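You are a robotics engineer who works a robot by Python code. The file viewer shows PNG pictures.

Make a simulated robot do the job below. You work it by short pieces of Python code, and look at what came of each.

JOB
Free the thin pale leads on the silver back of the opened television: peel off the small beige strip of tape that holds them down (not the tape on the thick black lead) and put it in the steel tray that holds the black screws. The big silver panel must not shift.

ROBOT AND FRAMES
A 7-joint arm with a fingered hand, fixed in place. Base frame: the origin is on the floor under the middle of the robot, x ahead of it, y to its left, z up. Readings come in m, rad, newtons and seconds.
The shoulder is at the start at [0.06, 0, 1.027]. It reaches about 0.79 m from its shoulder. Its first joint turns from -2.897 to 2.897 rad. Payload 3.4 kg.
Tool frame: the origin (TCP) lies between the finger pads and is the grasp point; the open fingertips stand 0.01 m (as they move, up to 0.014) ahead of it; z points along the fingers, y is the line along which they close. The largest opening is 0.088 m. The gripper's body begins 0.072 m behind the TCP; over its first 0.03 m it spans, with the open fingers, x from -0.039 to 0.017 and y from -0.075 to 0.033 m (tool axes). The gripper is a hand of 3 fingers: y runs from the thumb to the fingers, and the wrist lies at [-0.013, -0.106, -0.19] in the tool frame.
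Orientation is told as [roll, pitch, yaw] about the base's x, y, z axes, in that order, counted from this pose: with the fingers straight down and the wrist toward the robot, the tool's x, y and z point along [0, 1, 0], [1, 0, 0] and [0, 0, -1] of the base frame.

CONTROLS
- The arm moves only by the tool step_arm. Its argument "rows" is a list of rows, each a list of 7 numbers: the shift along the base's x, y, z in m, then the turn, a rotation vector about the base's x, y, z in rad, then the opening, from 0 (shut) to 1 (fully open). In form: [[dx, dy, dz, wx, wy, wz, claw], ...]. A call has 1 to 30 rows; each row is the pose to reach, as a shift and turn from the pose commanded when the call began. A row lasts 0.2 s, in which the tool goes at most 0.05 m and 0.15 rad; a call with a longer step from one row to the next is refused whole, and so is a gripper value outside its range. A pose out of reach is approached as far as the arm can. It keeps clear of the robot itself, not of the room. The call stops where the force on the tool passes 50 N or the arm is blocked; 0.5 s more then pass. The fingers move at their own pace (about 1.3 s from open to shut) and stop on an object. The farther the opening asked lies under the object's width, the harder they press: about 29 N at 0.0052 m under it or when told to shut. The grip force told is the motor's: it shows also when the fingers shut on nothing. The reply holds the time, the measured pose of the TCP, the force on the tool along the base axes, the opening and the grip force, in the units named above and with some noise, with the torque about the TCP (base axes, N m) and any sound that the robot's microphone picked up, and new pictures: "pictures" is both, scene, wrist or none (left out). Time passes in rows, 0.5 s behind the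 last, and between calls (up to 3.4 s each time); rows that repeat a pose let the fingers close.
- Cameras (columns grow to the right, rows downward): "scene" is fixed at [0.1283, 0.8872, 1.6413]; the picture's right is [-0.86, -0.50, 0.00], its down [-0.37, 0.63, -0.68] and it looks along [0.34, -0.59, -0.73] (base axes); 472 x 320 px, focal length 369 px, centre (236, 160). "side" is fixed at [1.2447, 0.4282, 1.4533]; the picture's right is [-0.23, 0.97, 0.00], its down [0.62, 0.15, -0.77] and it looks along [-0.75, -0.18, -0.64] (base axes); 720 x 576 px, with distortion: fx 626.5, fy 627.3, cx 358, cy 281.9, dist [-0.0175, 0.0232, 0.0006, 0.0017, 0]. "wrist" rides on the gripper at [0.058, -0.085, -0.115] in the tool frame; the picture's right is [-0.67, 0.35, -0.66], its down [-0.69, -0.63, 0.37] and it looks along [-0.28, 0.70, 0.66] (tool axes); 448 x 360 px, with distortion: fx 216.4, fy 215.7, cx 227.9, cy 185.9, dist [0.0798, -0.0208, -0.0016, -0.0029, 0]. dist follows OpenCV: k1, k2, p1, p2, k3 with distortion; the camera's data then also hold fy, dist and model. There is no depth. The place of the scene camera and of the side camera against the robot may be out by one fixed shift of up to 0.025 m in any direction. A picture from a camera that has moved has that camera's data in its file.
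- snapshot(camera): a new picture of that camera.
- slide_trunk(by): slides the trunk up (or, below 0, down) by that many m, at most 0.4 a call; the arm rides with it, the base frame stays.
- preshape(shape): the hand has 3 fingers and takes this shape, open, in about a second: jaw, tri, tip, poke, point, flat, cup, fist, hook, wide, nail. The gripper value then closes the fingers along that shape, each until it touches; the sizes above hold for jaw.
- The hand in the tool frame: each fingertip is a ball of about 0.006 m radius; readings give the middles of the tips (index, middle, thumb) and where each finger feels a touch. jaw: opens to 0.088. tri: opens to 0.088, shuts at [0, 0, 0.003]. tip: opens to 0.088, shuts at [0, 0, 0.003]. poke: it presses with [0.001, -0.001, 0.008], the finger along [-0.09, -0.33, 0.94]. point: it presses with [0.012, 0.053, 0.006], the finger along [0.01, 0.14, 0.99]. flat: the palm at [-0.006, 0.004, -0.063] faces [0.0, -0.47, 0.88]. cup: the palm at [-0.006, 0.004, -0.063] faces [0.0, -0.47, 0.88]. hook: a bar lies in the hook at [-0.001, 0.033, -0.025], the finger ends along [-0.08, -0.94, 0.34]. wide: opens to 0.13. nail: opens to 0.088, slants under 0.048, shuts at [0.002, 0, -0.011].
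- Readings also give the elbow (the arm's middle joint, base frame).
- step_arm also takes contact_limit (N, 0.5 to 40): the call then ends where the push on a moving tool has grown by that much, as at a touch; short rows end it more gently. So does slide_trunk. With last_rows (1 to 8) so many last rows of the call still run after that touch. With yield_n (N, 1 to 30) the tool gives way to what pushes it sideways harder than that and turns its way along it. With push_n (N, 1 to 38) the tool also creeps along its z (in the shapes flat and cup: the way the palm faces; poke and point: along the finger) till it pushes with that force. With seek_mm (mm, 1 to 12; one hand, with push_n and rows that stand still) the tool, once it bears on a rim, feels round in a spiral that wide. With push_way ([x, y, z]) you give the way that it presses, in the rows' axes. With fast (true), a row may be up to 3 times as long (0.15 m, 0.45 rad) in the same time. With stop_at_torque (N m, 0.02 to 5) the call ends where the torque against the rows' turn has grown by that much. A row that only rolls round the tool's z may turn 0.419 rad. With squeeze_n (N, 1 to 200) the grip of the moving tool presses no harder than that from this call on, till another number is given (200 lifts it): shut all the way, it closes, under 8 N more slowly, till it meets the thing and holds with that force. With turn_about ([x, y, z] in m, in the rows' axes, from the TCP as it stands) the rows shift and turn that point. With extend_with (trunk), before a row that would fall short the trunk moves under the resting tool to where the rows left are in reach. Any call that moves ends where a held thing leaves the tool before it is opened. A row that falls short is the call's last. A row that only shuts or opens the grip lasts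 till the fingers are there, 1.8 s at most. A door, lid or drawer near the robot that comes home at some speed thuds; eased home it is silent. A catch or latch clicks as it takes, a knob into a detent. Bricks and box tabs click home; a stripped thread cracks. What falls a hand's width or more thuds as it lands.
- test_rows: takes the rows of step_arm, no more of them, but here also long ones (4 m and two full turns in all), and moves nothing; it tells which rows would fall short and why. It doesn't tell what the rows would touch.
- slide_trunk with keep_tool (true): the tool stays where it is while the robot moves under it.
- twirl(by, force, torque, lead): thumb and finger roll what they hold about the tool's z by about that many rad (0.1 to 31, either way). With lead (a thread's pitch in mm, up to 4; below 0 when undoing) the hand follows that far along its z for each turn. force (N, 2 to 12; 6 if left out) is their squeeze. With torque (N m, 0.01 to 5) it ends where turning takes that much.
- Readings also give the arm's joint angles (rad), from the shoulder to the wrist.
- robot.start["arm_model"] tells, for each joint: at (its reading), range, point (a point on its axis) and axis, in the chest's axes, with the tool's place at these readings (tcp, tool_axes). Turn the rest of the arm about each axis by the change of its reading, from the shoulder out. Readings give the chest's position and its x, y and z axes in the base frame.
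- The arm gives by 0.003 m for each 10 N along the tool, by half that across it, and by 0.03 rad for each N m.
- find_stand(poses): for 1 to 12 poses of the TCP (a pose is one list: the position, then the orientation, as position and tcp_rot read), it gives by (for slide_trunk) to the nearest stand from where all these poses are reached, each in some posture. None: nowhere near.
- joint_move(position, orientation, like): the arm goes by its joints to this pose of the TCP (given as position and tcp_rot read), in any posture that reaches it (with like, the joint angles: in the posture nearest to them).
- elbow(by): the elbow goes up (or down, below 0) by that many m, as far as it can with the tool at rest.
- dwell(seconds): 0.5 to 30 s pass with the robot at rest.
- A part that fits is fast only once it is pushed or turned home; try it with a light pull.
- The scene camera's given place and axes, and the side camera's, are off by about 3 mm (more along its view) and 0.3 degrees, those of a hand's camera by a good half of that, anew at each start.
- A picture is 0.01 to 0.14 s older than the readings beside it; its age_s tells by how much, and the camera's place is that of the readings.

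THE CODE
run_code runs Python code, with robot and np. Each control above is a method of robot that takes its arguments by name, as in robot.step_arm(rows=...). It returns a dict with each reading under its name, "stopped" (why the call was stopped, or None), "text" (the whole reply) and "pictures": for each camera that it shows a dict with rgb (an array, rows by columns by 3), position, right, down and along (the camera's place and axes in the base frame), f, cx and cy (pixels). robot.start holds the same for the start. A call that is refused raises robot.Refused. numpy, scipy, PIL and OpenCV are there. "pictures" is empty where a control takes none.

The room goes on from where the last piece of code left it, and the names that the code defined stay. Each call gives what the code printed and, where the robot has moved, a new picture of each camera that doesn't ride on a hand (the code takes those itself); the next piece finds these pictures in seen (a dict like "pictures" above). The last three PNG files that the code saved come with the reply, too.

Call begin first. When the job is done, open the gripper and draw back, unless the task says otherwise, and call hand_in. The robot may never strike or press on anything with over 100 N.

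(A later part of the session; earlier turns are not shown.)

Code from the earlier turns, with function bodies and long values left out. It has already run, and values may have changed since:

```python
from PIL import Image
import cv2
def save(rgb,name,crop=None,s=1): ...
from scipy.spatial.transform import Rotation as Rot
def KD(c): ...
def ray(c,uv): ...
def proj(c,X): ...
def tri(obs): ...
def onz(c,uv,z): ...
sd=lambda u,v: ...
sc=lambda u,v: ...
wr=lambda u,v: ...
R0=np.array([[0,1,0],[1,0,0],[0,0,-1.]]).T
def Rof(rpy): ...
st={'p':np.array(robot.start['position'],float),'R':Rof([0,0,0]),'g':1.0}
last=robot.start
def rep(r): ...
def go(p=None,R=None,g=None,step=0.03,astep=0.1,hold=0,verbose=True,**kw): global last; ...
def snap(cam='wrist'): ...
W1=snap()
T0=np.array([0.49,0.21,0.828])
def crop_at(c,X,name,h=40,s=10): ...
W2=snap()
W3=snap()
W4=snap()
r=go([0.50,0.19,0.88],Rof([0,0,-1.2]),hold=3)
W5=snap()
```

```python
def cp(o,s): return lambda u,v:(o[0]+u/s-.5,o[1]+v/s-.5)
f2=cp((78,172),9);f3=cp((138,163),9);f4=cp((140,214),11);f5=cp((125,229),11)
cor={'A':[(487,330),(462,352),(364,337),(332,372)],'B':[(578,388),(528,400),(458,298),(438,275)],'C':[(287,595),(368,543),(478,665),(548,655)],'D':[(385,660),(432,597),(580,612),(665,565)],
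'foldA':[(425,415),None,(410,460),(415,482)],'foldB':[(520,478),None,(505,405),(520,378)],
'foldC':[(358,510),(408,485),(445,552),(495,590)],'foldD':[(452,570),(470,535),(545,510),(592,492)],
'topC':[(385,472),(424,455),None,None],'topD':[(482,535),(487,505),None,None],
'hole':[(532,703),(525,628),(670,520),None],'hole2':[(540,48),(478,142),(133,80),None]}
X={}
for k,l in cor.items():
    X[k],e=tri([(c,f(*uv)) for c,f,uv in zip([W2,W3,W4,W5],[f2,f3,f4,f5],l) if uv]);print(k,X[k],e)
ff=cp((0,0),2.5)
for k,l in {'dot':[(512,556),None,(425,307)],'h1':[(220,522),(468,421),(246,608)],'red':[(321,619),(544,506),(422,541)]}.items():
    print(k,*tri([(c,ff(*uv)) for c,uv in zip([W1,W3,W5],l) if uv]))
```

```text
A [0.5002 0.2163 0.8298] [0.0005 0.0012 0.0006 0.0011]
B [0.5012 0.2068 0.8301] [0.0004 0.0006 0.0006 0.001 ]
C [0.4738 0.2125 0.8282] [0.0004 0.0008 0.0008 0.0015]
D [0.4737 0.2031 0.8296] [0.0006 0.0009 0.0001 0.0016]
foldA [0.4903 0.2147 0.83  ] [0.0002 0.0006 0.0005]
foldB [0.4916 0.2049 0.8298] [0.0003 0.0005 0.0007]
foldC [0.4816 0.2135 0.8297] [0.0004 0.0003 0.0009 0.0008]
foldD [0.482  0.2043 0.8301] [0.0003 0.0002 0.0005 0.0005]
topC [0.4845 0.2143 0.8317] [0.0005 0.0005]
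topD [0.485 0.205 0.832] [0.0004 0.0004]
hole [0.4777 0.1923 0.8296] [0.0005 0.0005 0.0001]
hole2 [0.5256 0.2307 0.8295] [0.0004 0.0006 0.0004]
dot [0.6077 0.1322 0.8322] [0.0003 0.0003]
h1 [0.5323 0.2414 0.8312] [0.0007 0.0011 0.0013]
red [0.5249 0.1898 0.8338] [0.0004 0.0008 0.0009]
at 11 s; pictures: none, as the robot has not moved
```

```python
def ortho(c,cx,cy,z,h=0.04,res=0.0001):
    n=int(2*h/res)
    a=(np.arange(n)-n/2)*res
    # image up = +x, image left = +y
    XX=cx-a[:,None]+0*a[None,:];YY=cy-a[None,:]+0*a[:,None]
    uv=proj(c,np.stack([XX.ravel(),YY.ravel(),np.full(n*n,z)],1)).astype(np.float32).reshape(n,n,2)
    im=cv2.remap(np.ascontiguousarray(c['rgb']),uv[...,0],uv[...,1],cv2.INTER_CUBIC)
    for x in np.arange(np.ceil((cx-h)*100),(cx+h)*100):
        i=int((cx-x/100)/res+n/2);cv2.line(im,(0,i),(15,i),(255,0,0),1);cv2.putText(im,'%.2f'%(x/100),(18,i+4),0,0.4,(255,0,0),1)
    for y in np.arange(np.ceil((cy-h)*100),(cy+h)*100):
        j=int((cy-y/100)/res+n/2);cv2.line(im,(j,0),(j,15),(0,0,255),1);cv2.putText(im,'%.2f'%(y/100),(j-14,28),0,0.4,(0,0,255),1)
    return im
save(np.hstack([ortho(W2,0.49,0.21,0.8297),ortho(W4,0.49,0.21,0.8297)]),'a.png')
r=go([0.50,0.20,0.91])
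r=robot.preshape(shape='nail');print(r['text'])
r=go(g=0.25,hold=4);print(r['text'])
W6=snap();save(W6['rgb'],'b.png',None,2.5)
S6=snap('side');save(S6['rgb'],'c.png',(270,160,400,300),7)
```

```text
t 12.6 p [0.5012 0.2008 0.9098] rot [-0.002  0.001 -1.199] F [-0.4, -0.9, -0.1] w 0.0879 gf 0.0 stop None
time: 13.5
position: [0.5012, 0.2007, 0.9097]
tcp_rot: [-0.002, 0.001, -1.199]
contact_force: [-0.1, 0.3, 0.2]
torque: [0.02, 0.01, 0.01]
width: 0.0859
grasp_force: 0.2
shape: nail
fingertips: [[-0.0004, 0.0487, 0.0017], [-0.0075, -0.002, -0.0346], [0.0008, -0.0502, 0.0014]]
joint angles: [-0.702, 0.7, -0.091, 1.319, -0.576, 1.351, 2.021]
elbow: [0.2092, 0.1239, 1.2047]
trunk travel left (down, up): [-0.5, 0.09]
chest position: [-0.0005, 0.0016, 1.0268]
chest axes: [[1.0, 0.0, 0.0002], [0.0, 1.0, -0.0011], [-0.0002, 0.0011, 1.0]]
t 16.2 p [0.5012 0.2007 0.9097] rot [-0.002  0.001 -1.199] F [-0.1, 0.4, -0.6] w 0.0216 gf 0.1 stop None
time: 16.2
position: [0.5012, 0.2007, 0.9097]
tcp_rot: [-0.002, 0.001, -1.199]
contact_force: [-0.1, 0.4, -0.6]
mean force: [-0.04, -0.06, -0.12]
torque: [0.0, 0.04, 0.0]
width: 0.0216
grasp_force: 0.1
shape: nail
fingertips: [[0.003, 0.0177, -0.0094], [-0.007, -0.0024, -0.0387], [0.0007, -0.0169, -0.0111]]
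joint angles: [-0.702, 0.7, -0.091, 1.319, -0.576, 1.351, 2.021]
elbow: [0.2092, 0.1239, 1.2047]
joints allow a turn about the tool's z of: [0.873, -3.84]
trunk travel left (down, up): [-0.5, 0.09]
chest position: [-0.0005, 0.0016, 1.0268]
chest axes: [[1.0, 0.0, 0.0002], [0.0, 1.0, -0.0011], [-0.0002, 0.0011, 1.0]]
at 16 s; pictures: scene, side, a.png, b.png, c.png
```

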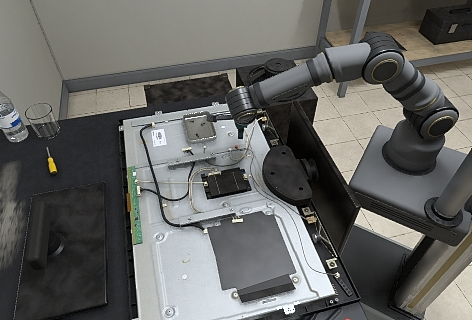

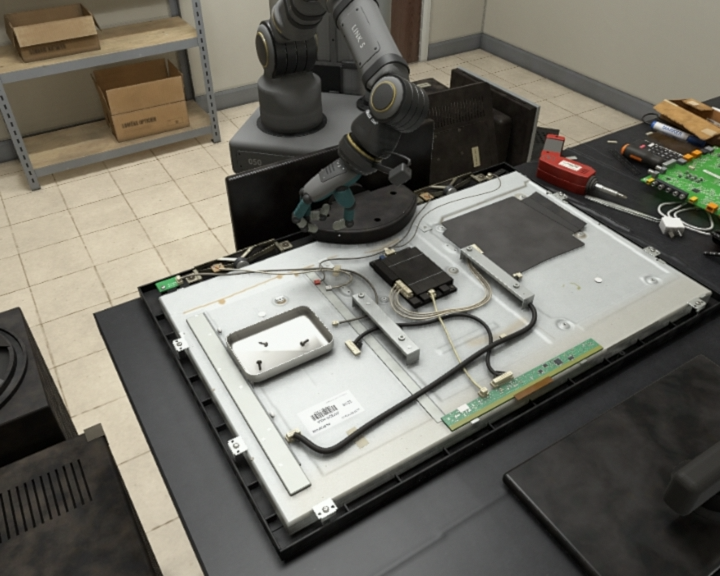

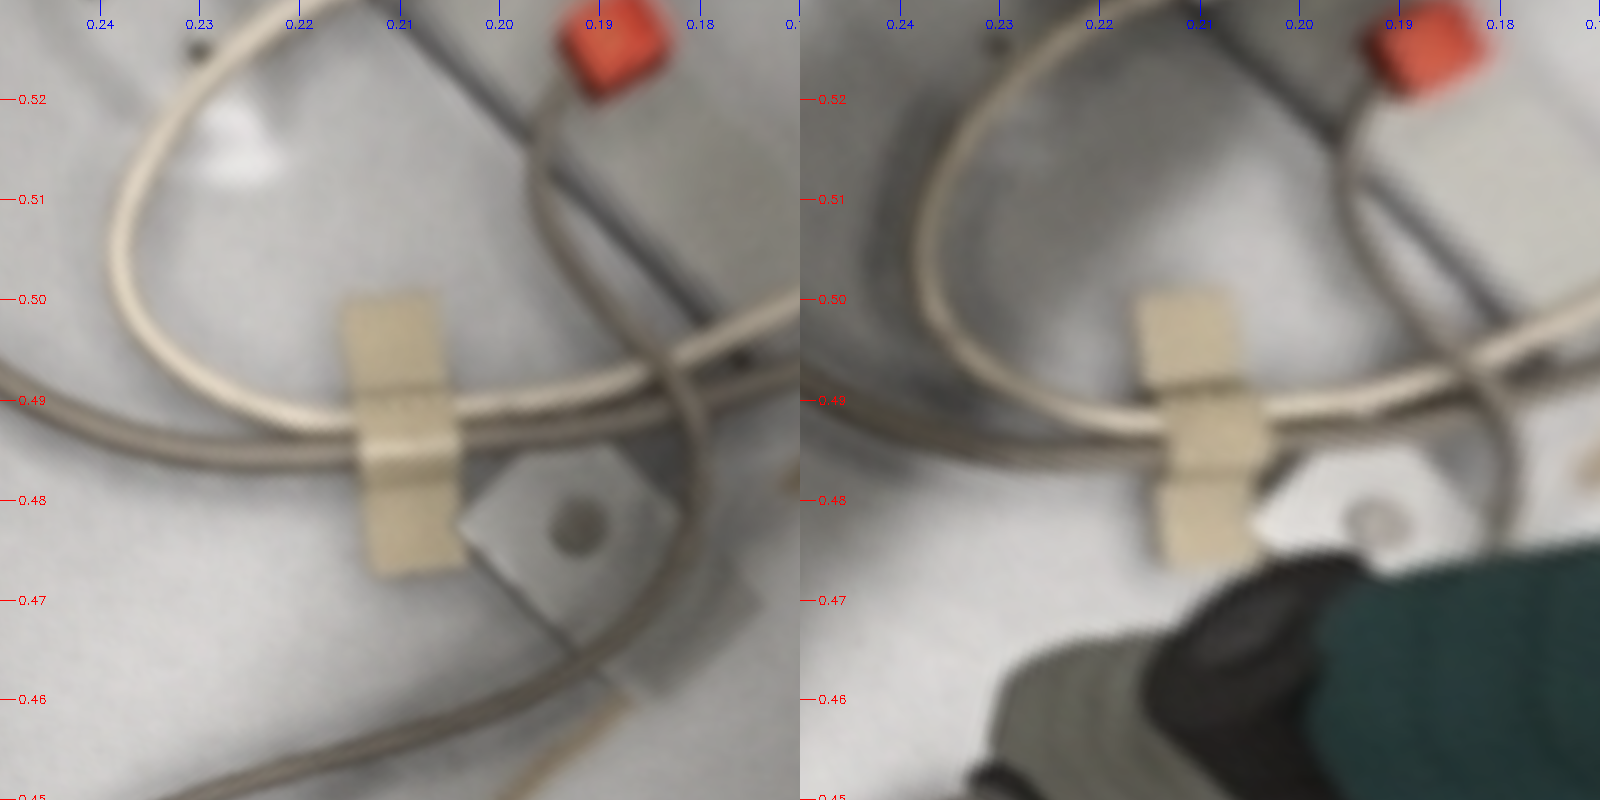

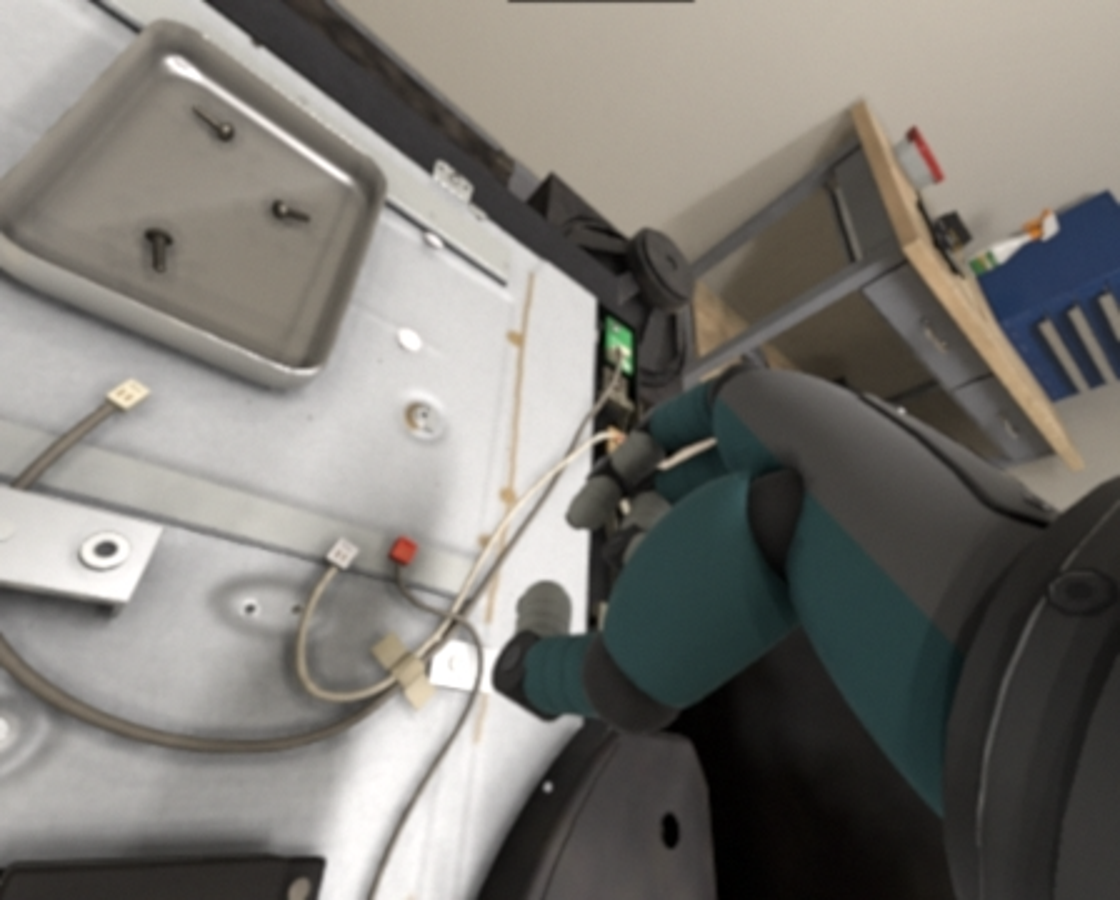

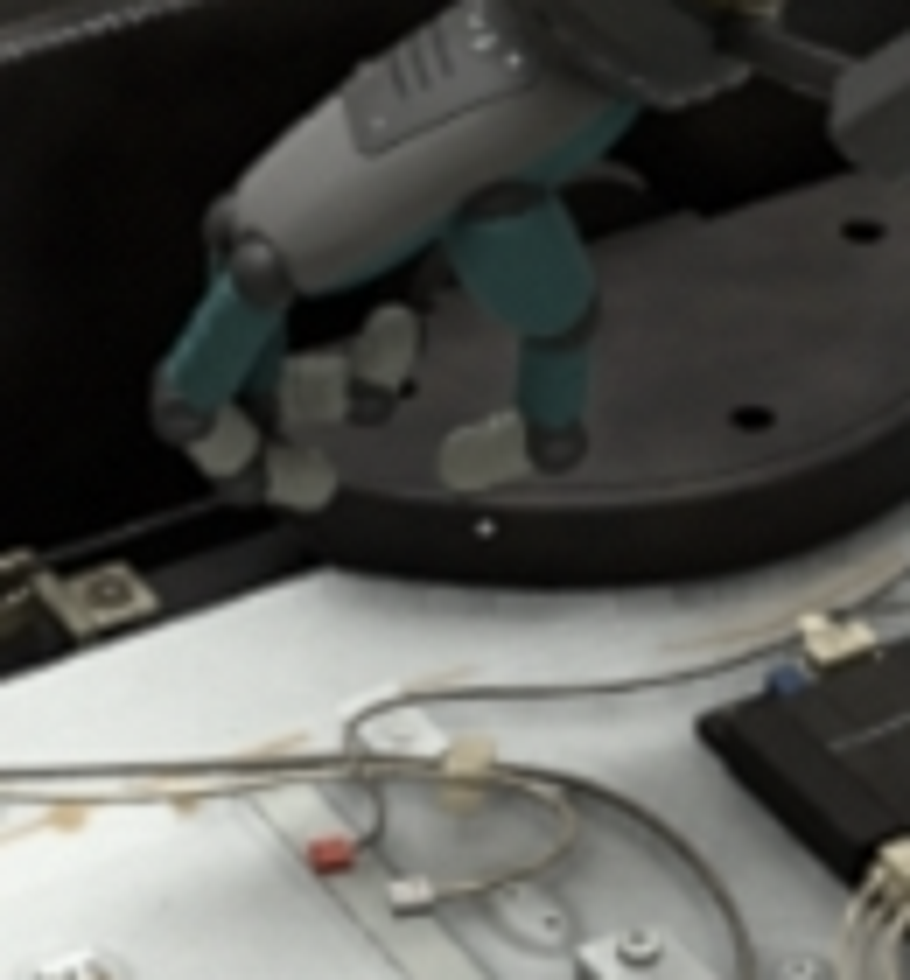

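```python
camT=W6['position']-np.array(last['position']);Rn=Rof(last['tcp_rot'])
camT=Rn.T@camT; axT={k:Rn.T@W6[k] for k in('right','down','along')};print(camT,axT)
def camat(p,R):
    c={k:W6[k] for k in('f','fy','cx','cy','dist')};c['position']=p+R@camT
    for k in axT:c[k]=R@axT[k]
    return c
T=np.array([0.4872,0.2097,0.830])
def Rt(yaw,tilt): return Rof([0,0,yaw])@Rot.from_rotvec([0,-tilt,0]).as_matrix()
for yaw,tilt,p in[(-0.6,0.8,[0.50,0.19,0.865]),(-0.6,0.8,[0.50,0.21,0.865]),(-0.6,0.9,[0.50,0.21,0.865]),(-0.7,0.9,[0.49,0.22,0.865])]:
    R=Rt(yaw,tilt);p=np.array(p);c=camat(p,R);v=c['position']-T
    print(c['position'],np.linalg.norm(v),np.degrees(np.arcsin(v[2]/np.linalg.norm(v))),proj(c,T),'wrist',p+R@[-.013,-.106,-.19],'thumb',p+R@[0,-.04,0])
print(onz(W3,ff(430,725),0.86),onz(W3,ff(250,655),0.86),onz(W3,ff(340,465),0.84))
```

```text
[ 0.0568 -0.0837 -0.1164] {'right': array([-0.6697,  0.3499, -0.655 ]), 'down': array([-0.6864, -0.6283,  0.3662]), 'along': array([-0.2835,  0.6949,  0.661 ])}
[0.5004 0.3389 0.9054] 0.15012647204909452 30.126682801989972 [[150.074  229.3826]] wrist [0.4844 0.3549 1.0067] thumb [0.467  0.2126 0.865 ]
[0.5004 0.3589 0.9054] 0.1676447870518335 26.7093838859768 [[165.0294 231.1372]] wrist [0.4844 0.3749 1.0067] thumb [0.467  0.2326 0.865 ]
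[0.5024 0.3617 0.8929] 0.16517057271118862 22.368584683777428 [[163.4001 227.9323]] wrist [0.492  0.386  0.9933] thumb [0.467  0.2326 0.865 ]
[0.5075 0.3707 0.8929] 0.1740172792249728 21.17491031701832 [[174.7011 214.7482]] wrist [0.4996 0.3959 0.9933] thumb [0.4594 0.2458 0.865 ]
[0.4127 0.1988 0.86  ] [0.402  0.2491 0.86  ] [0.4677 0.2667 0.84  ]
at 16 s; pictures: none, as the robot has not moved
```

```python
r=go([0.51,0.18,0.91],Rt(-0.6,0.85))
r=go([0.505,0.17,0.865],hold=3,step=0.015,contact_limit=4)
W7=snap();crop_at(W7,T,'a.png',36,13)
save(W7['rgb'],'b.png',None,2.5)
```

```text
t 19.0 p [0.511  0.1795 0.9101] rot [-0.854  0.    -0.602] F [0.2, -0.1, 0.4] w 0.0216 gf 0.0 stop None
t 21.6 p [0.5067 0.1699 0.8642] rot [-0.853 -0.001 -0.6  ] F [-0.1, -0.6, -0.7] w 0.0216 gf 0.0 stop None
a.png origin 94 200 scale 13
at 22 s; pictures: scene, side, a.png, b.png
```

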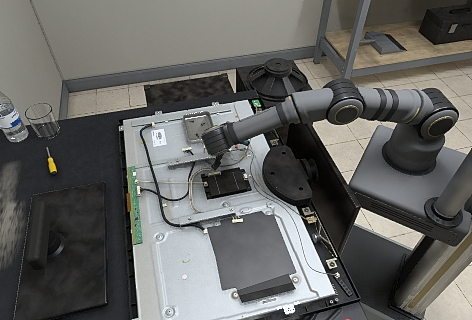

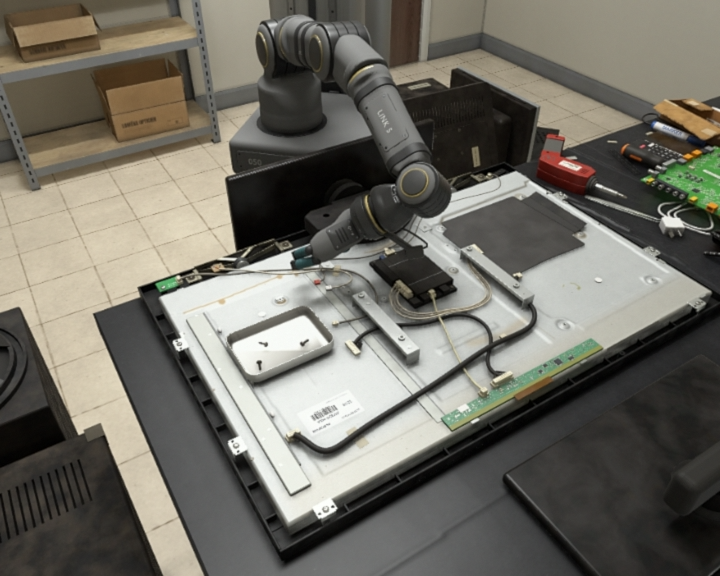

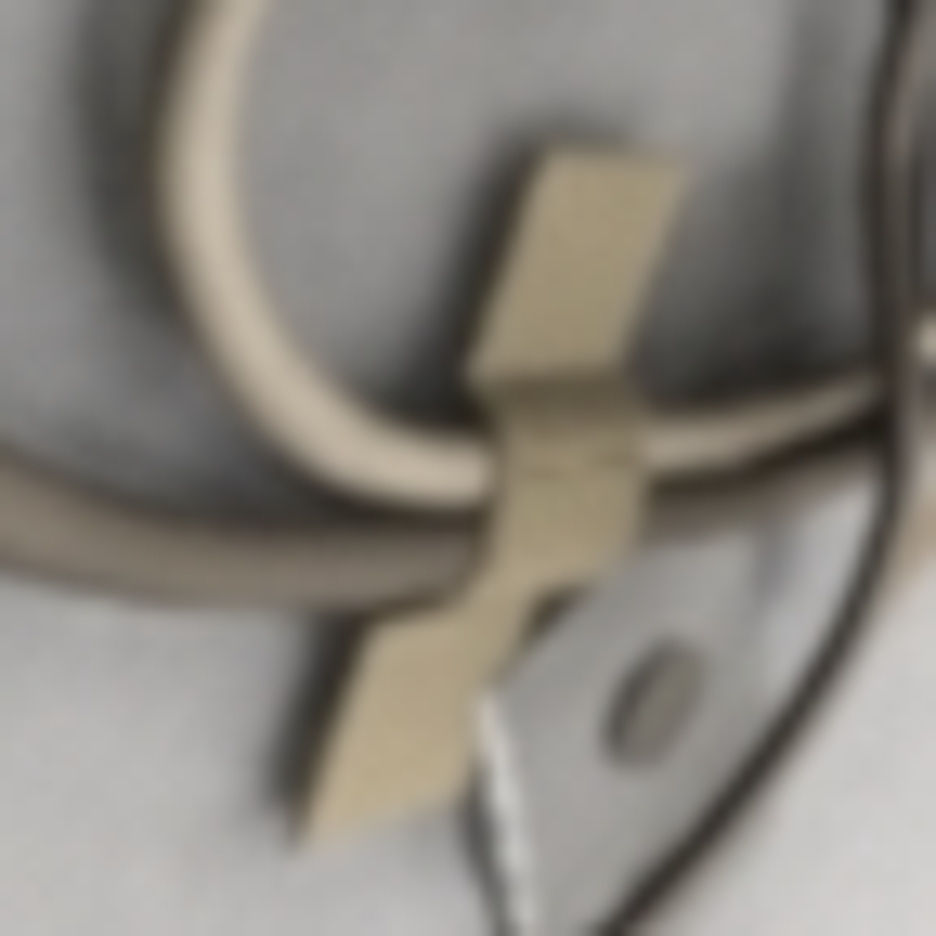

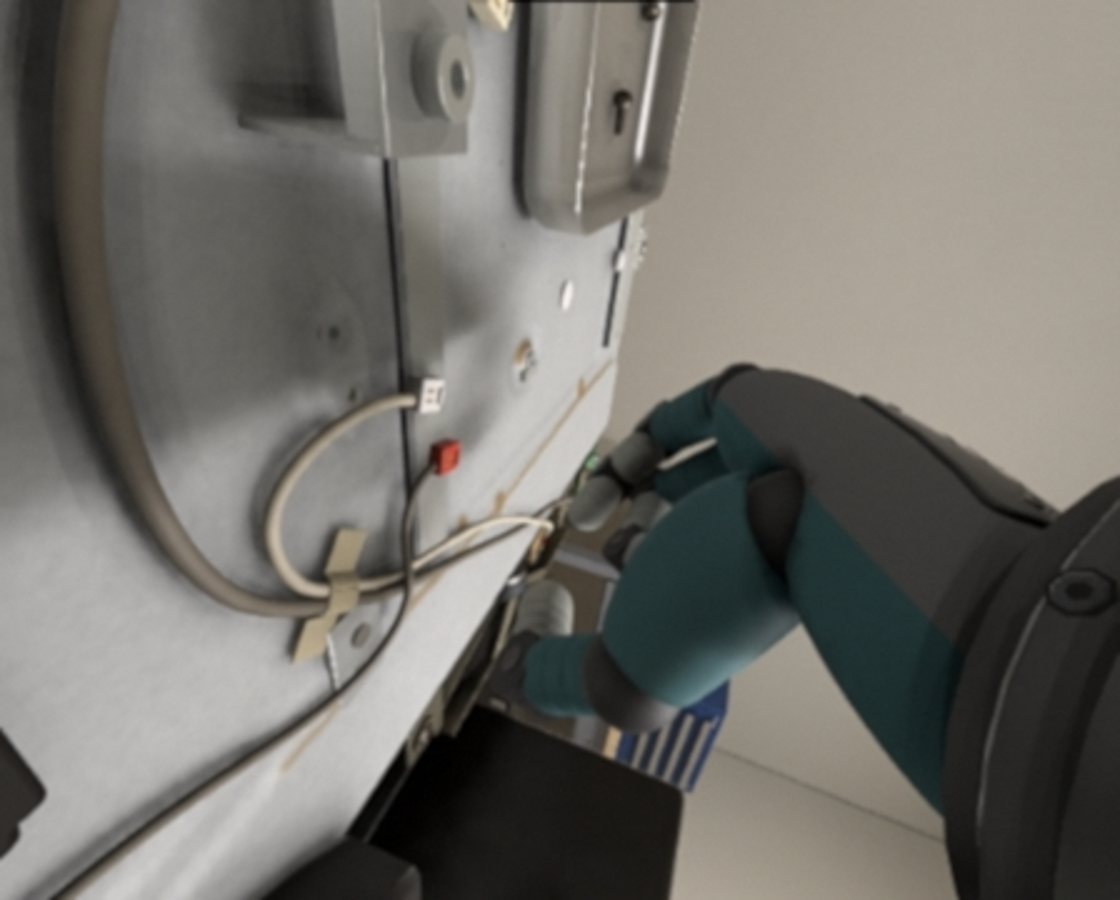

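```python
f7=cp((94,200),13)
c7={'A':(545,145),'B':(692,165),'foldA':(468,378),'foldB':(622,368),'foldC':(372,625),'C':(300,848),'D':(462,797),'topC':(483,578),'topD':(625,568),'hole':(657,702)}
for k,uv7 in c7.items():
    X[k],e=tri([(c,f(*uv)) for c,f,uv in zip([W2,W3,W4,W5,W7],[f2,f3,f4,f5,f7],cor[k]+[uv7]) if uv]);print(k,X[k],e)
r=go([0.505,0.18,0.91])
yaw=-np.pi/2+0.13
r=go([0.496,0.2105,0.89],Rof([0,0,yaw]),hold=2)
r=go([0.496,0.2105,0.85],hold=3,step=0.015,contact_limit=4);print(r['text'])
def tipsW(r):
    return np.array(r['position'])+np.array(r['fingertips'])@Rof(r['tcp_rot']).T
def mark(c,pts,name,center,h=45,s=10,balls=()):
    u,v=proj(c,center)[0];u=int(u);v=int(v)
    im=np.array(Image.fromarray(c['rgb']).crop((u-h,v-h,u+h,v+h)).resize((2*h*s,2*h*s),Image.BICUBIC))
    tf=lambda q:(int((q[0]-(u-h)+.5)*s),int((q[1]-(v-h)+.5)*s))
    for p in pts: cv2.circle(im,tf(proj(c,p)[0]),3,(255,0,0),-1)
    for p in balls:
        rr=0.006*c['f']/np.linalg.norm(p-c['position'])*s
        cv2.circle(im,tf(proj(c,p)[0]),int(rr),(0,255,0),1)
    Image.fromarray(im).save(name);print(name,'origin',u-h,v-h,'scale',s)
W8=snap();tp=tipsW(r);print(tp)
mark(W8,[X[k] for k in 'ABCD'],'a.png',st['p'],55,9,balls=tp[[0,2]])
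S8=snap('side');save(S8['rgb'],'b.png',(280,210,400,310),8)
```

```text
A [0.5004 0.2163 0.8301] [0.0007 0.0012 0.0006 0.001  0.0008]
B [0.5012 0.2069 0.8307] [0.0006 0.0007 0.0008 0.0008 0.0008]
foldA [0.4907 0.2146 0.8302] [0.0002 0.0009 0.0005 0.001 ]
foldB [0.4918 0.205  0.8305] [0.0007 0.0007 0.0006 0.001 ]
foldC [0.4816 0.2135 0.83  ] [0.0005 0.0003 0.001  0.0007 0.0004]
C [0.4735 0.2128 0.8297] [0.0006 0.0009 0.0009 0.0017 0.0011]
D [0.4738 0.2032 0.8301] [0.0008 0.0011 0.0004 0.0014 0.0009]
topC [0.4841 0.2143 0.8335] [0.0007 0.0009 0.0011]
topD [0.4845 0.2051 0.8339] [0.0006 0.0008 0.0011]
hole [0.4775 0.1926 0.831 ] [0.0008 0.0006 0.0006 0.0011]
t 22.6 p [0.5057 0.1809 0.9083] rot [-0.853  0.001 -0.6  ] F [1.1, 0.3, 0.2] w 0.0216 gf 0.1 stop None
t 25.5 p [0.4967 0.2102 0.889 ] rot [-0.004 -0.001 -1.44 ] F [-0.1, -0.6, -0.1] w 0.0216 gf 0.1 stop None
t 27.9 p [0.4966 0.21   0.8484] rot [-0.006 -0.003 -1.44 ] F [0.0, 0.2, 0.4] w 0.0216 gf 0.0 stop None
time: 27.9
position: [0.4966, 0.21, 0.8484]
tcp_rot: [-0.006, -0.003, -1.44]
contact_force: [0.0, 0.2, 0.4]
mean force: [0.14, 0.09, -0.32]
torque: [-0.01, 0.03, -0.02]
width: 0.0216
grasp_force: 0.0
shape: nail
fingertips: [[0.003, 0.0177, -0.0094], [-0.007, -0.0024, -0.0387], [0.0007, -0.0169, -0.0111]]
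joint angles: [-0.705, 0.92, -0.091, 1.154, -0.487, 1.436, 2.232]
elbow: [0.2376, 0.1459, 1.1588]
joints allow a turn about the tool's z of: [0.698, -4.189]
trunk travel left (down, up): [-0.5, 0.09]
chest position: [-0.0004, 0.0017, 1.0273]
chest axes: [[1.0, 0.0, 0.0001], [0.0, 1.0, -0.0011], [-0.0001, 0.0011, 1.0]]
[[0.5019 0.1929 0.8578]
 [0.4896 0.2116 0.8871]
 [0.4952 0.2269 0.8594]]
a.png origin 163 171 scale 9
at 28 s; pictures: scene, side, a.png, b.png
```

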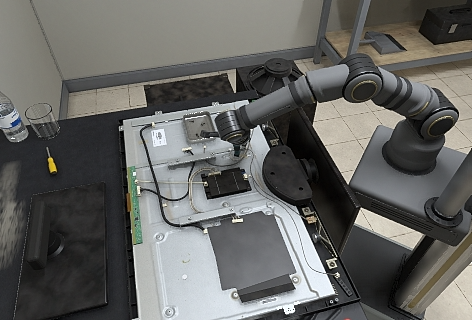

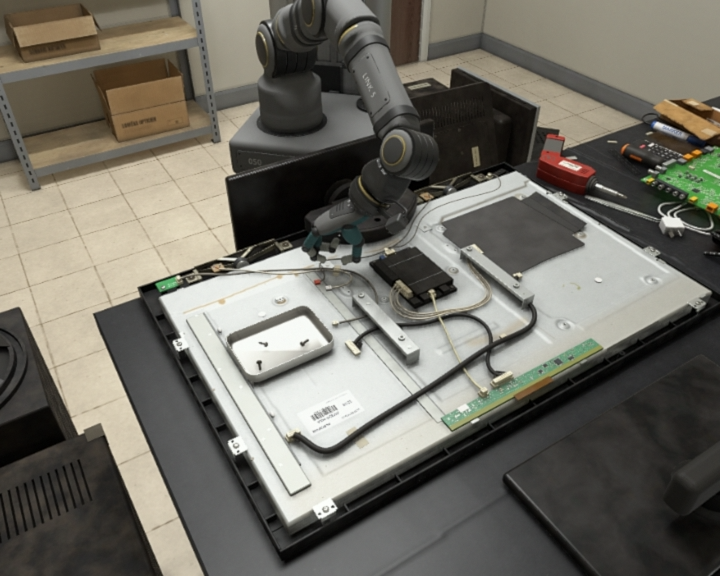

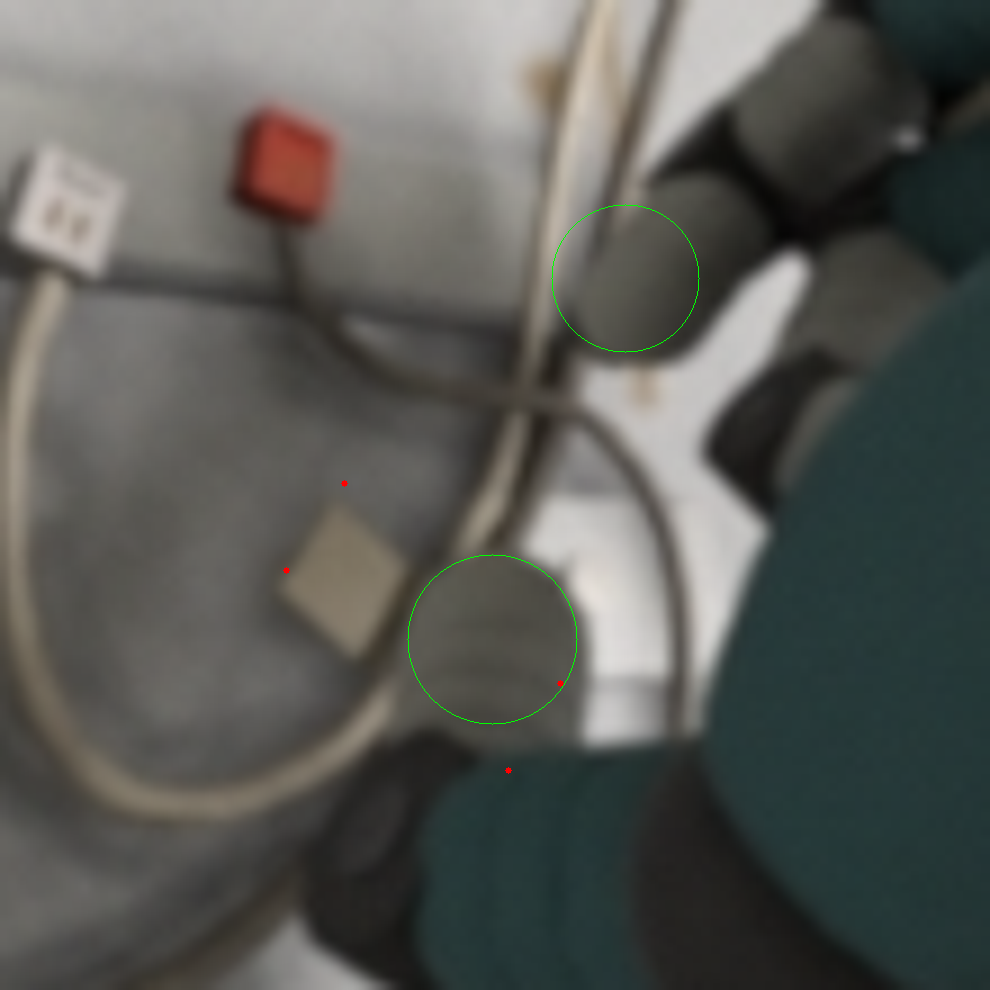

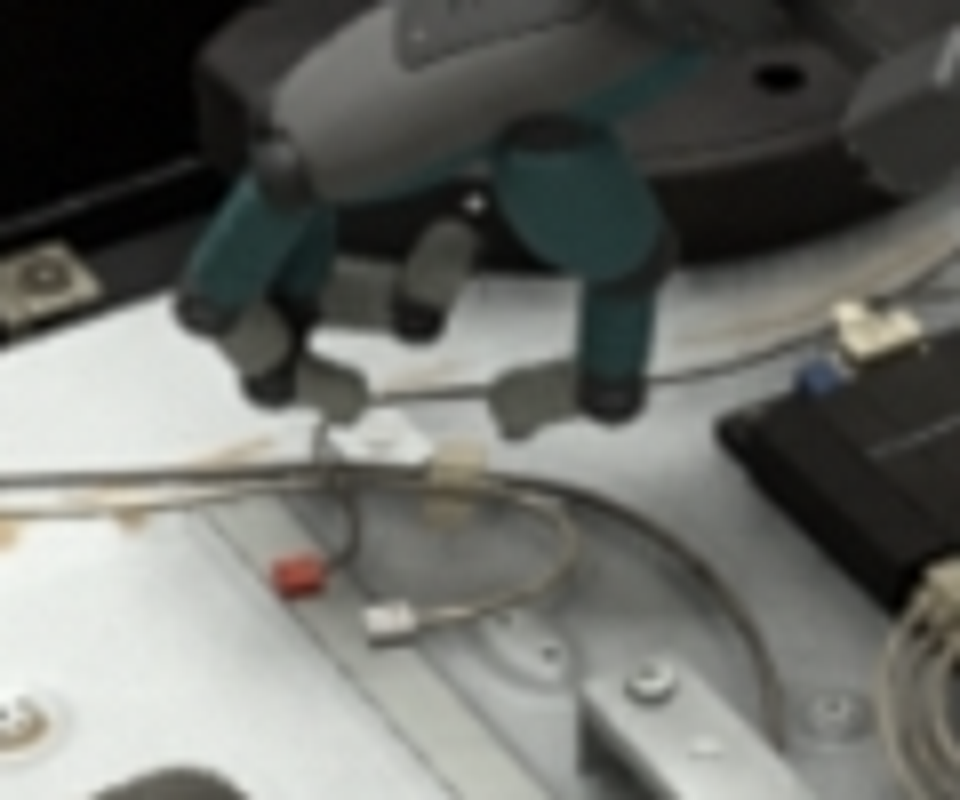

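```python
r=go([0.4942,0.2108,0.842],g=0.215,hold=3,step=0.004,contact_limit=3,squeeze_n=5)
r=go([0.4942,0.2108,0.820],step=0.001,contact_limit=2);print(r['text'])
def look(r,tag='',h=45,s=10):
    global Wl,Sl
    Wl=snap();tp=tipsW(r);print('tips',tp[0],tp[2])
    mark(Wl,[X[k] for k in 'ABCD'],'a.png',(tp[0]+tp[2])/2,h,s,balls=tp[[0,2]])
    Sl=snap('side');save(Sl['rgb'],'b.png',(295,235,375,305),12)
look(r)
```

```text
t 29.3 p [0.4947 0.2105 0.8412] rot [-0.006 -0.003 -1.44 ] F [-0.1, -0.1, -0.1] w 0.0184 gf 0.0 stop None
t 33.7 p [0.4954 0.2105 0.8269] rot [-0.006 -0.003 -1.44 ] F [-0.6, 0.3, 0.2] w 0.0184 gf 0.0 stop stopped in row 20: the force on the tool changed by as much as was asked; the commanded pose now lies on the row's line, as far along as the tool got
time: 33.7
position: [0.4954, 0.2105, 0.8269]
tcp_rot: [-0.006, -0.003, -1.44]
contact_force: [-0.6, 0.3, 0.2]
torque: [-0.02, 0.03, -0.03]
width: 0.0184
grasp_force: 0.0
shape: nail
fingertips: [[0.0022, 0.0152, -0.0097], [-0.0066, -0.0035, -0.04], [0.002, -0.0161, -0.0111]]
joint angles: [-0.709, 0.958, -0.094, 1.162, -0.483, 1.395, 2.257]
elbow: [0.238, 0.149, 1.1477]
joints allow a turn about the tool's z of: [0.698, -4.363]
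trunk travel left (down, up): [-0.5, 0.09]
chest position: [-0.0004, 0.0017, 1.0272]
chest axes: [[1.0, 0.0, 0.0001], [0.0, 1.0, -0.0011], [-0.0001, 0.0011, 1.0]]
stopped in row 20: the force on the tool changed by as much as was asked; the commanded pose now lies on the row's line, as far along as the tool got
tips [0.4996 0.1958 0.8366] [0.4953 0.2268 0.8379]
a.png origin 177 176 scale 10
at 34 s; pictures: scene, side, a.png, b.png
```

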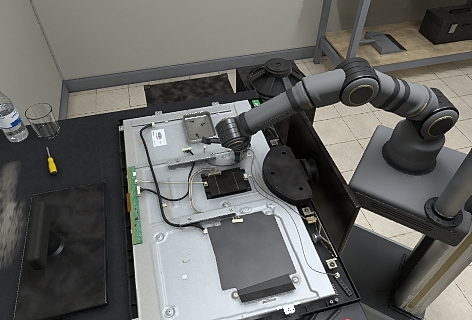

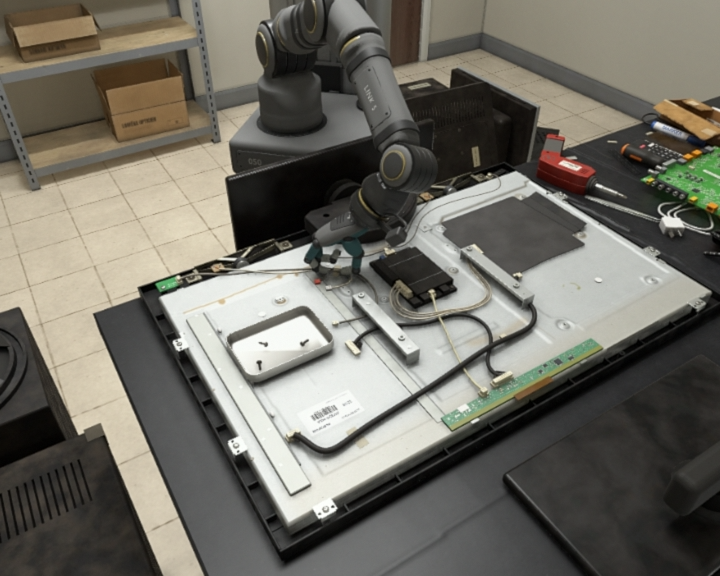

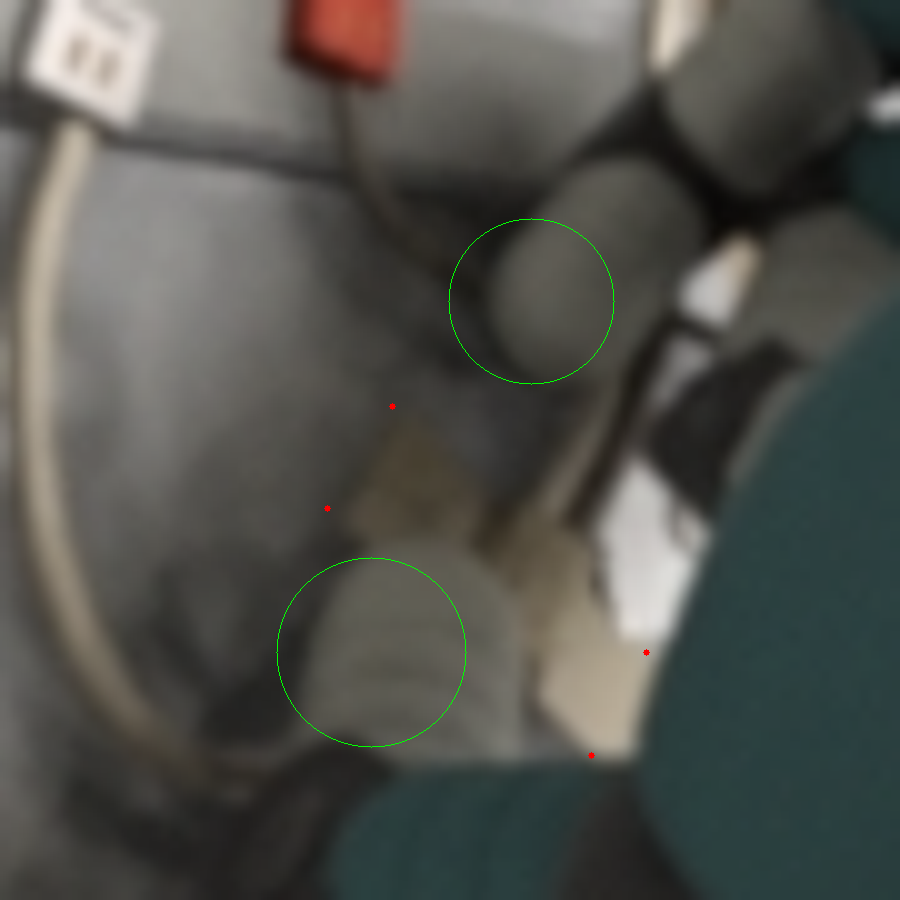

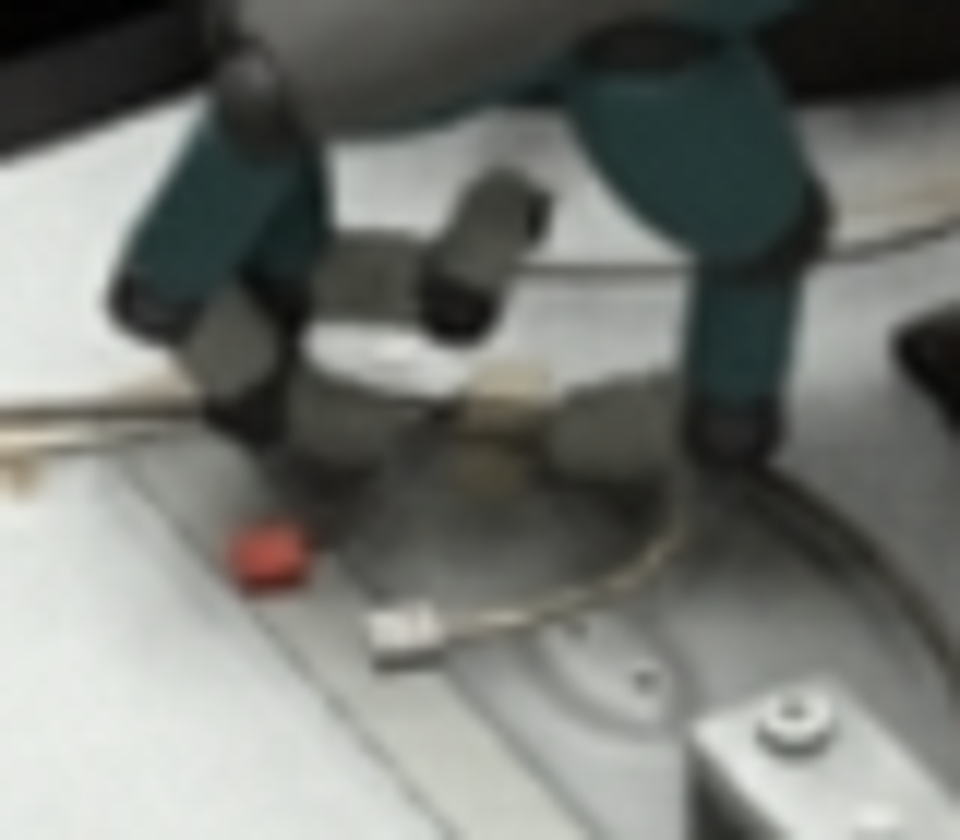

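```python
r=robot.step_arm(rows=[[0,0,0,0,0,0,0.215]]*8,push_n=3);print(r['text'])
st['p']=np.array(r['position'])
look(r)
```

```text
time: 35.6
position: [0.4942, 0.2092, 0.8271]
tcp_rot: [-0.004, -0.003, -1.44]
contact_force: [-1.1, -0.5, 3.6]
mean force: [-0.67, -0.17, 2.62]
torque: [0.02, -0.01, 0.01]
width: 0.0194
grasp_force: 0.1
shape: nail
fingertips: [[0.0022, 0.0152, -0.0097], [-0.0066, -0.0035, -0.04], [0.002, -0.0164, -0.0122]]
joint angles: [-0.709, 0.96, -0.094, 1.164, -0.483, 1.391, 2.258]
elbow: [0.238, 0.149, 1.1477]
joints allow a turn about the tool's z of: [0.698, -1.92]
trunk travel left (down, up): [-0.5, 0.09]
chest position: [-0.0007, 0.0015, 1.0273]
chest axes: [[1.0, 0.0, 0.0004], [0.0, 1.0, -0.0009], [-0.0004, 0.0009, 1.0]]
tips [0.4984 0.1945 0.8368] [0.4941 0.2258 0.8392]
a.png origin 182 177 scale 10
at 36 s; pictures: scene, side, a.png, b.png
```

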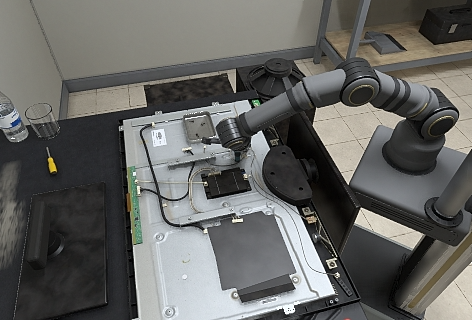

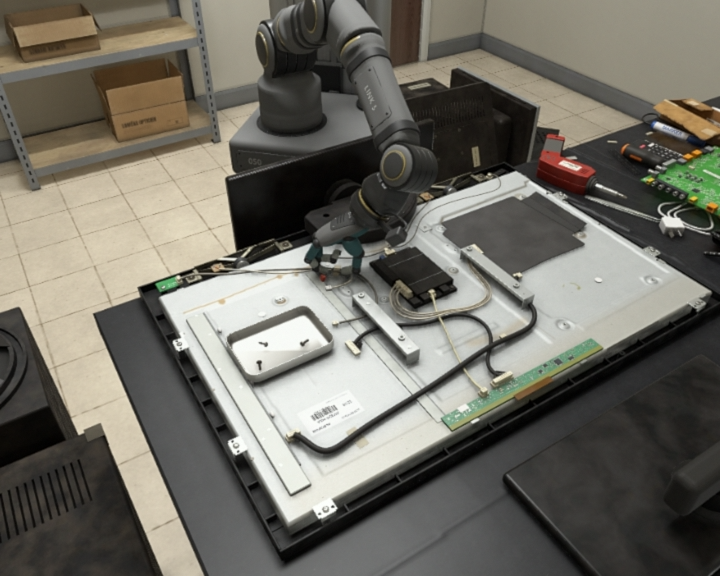

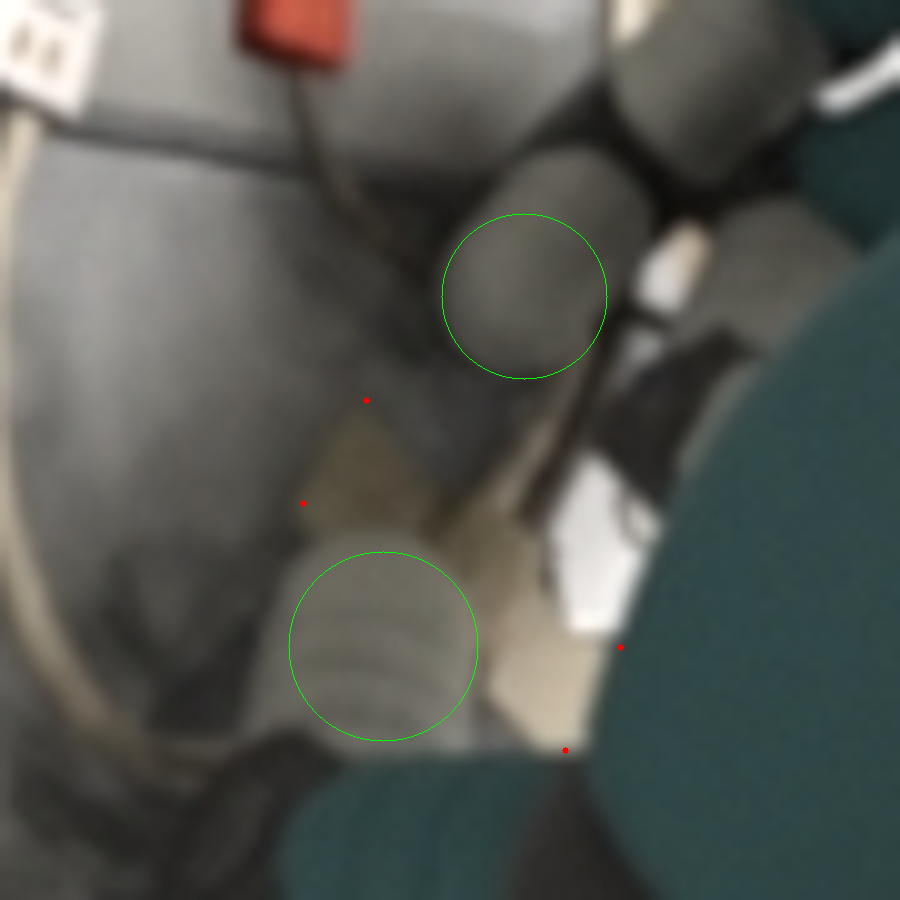

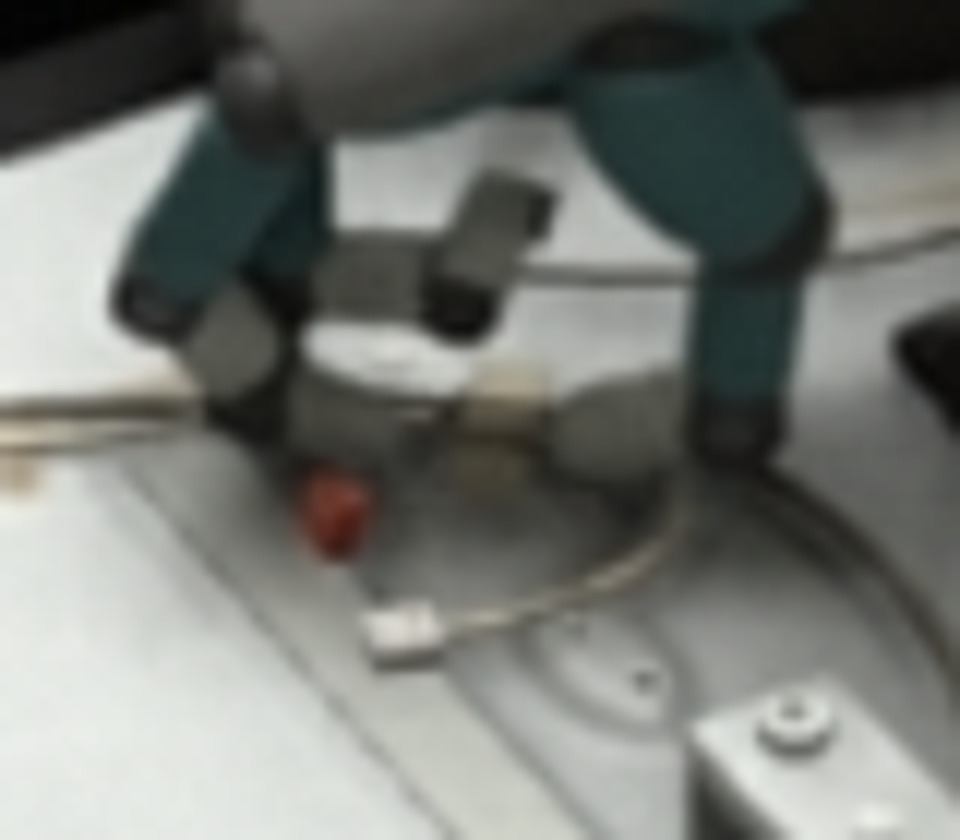

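```python
Wa=snap();save(Wa['rgb'],'c.png',(140,150,300,290),6)
r=go(st['p']+[0,0,0.03],step=0.005,hold=2)
r=go([0.50,0.19,0.885],hold=3)
W9=snap()
save(np.hstack([ortho(W5,0.495,0.205,0.831,0.05,0.000125),ortho(W9,0.495,0.205,0.831,0.05,0.000125)]),'a.png')
Sl=snap('side');save(Sl['rgb'],'b.png',(295,235,375,305),12)
```

```text
t 38.4 p [0.4947 0.2101 0.8544] rot [-0.004 -0.003 -1.44 ] F [0.5, 0.5, 0.0] w 0.0195 gf 0.1 stop None
t 39.5 p [0.5001 0.1923 0.8827] rot [-0.004 -0.003 -1.44 ] F [-0.3, 0.3, 0.1] w 0.0195 gf 0.1 stop None
at 40 s; pictures: scene, side, c.png, a.png, b.png
```

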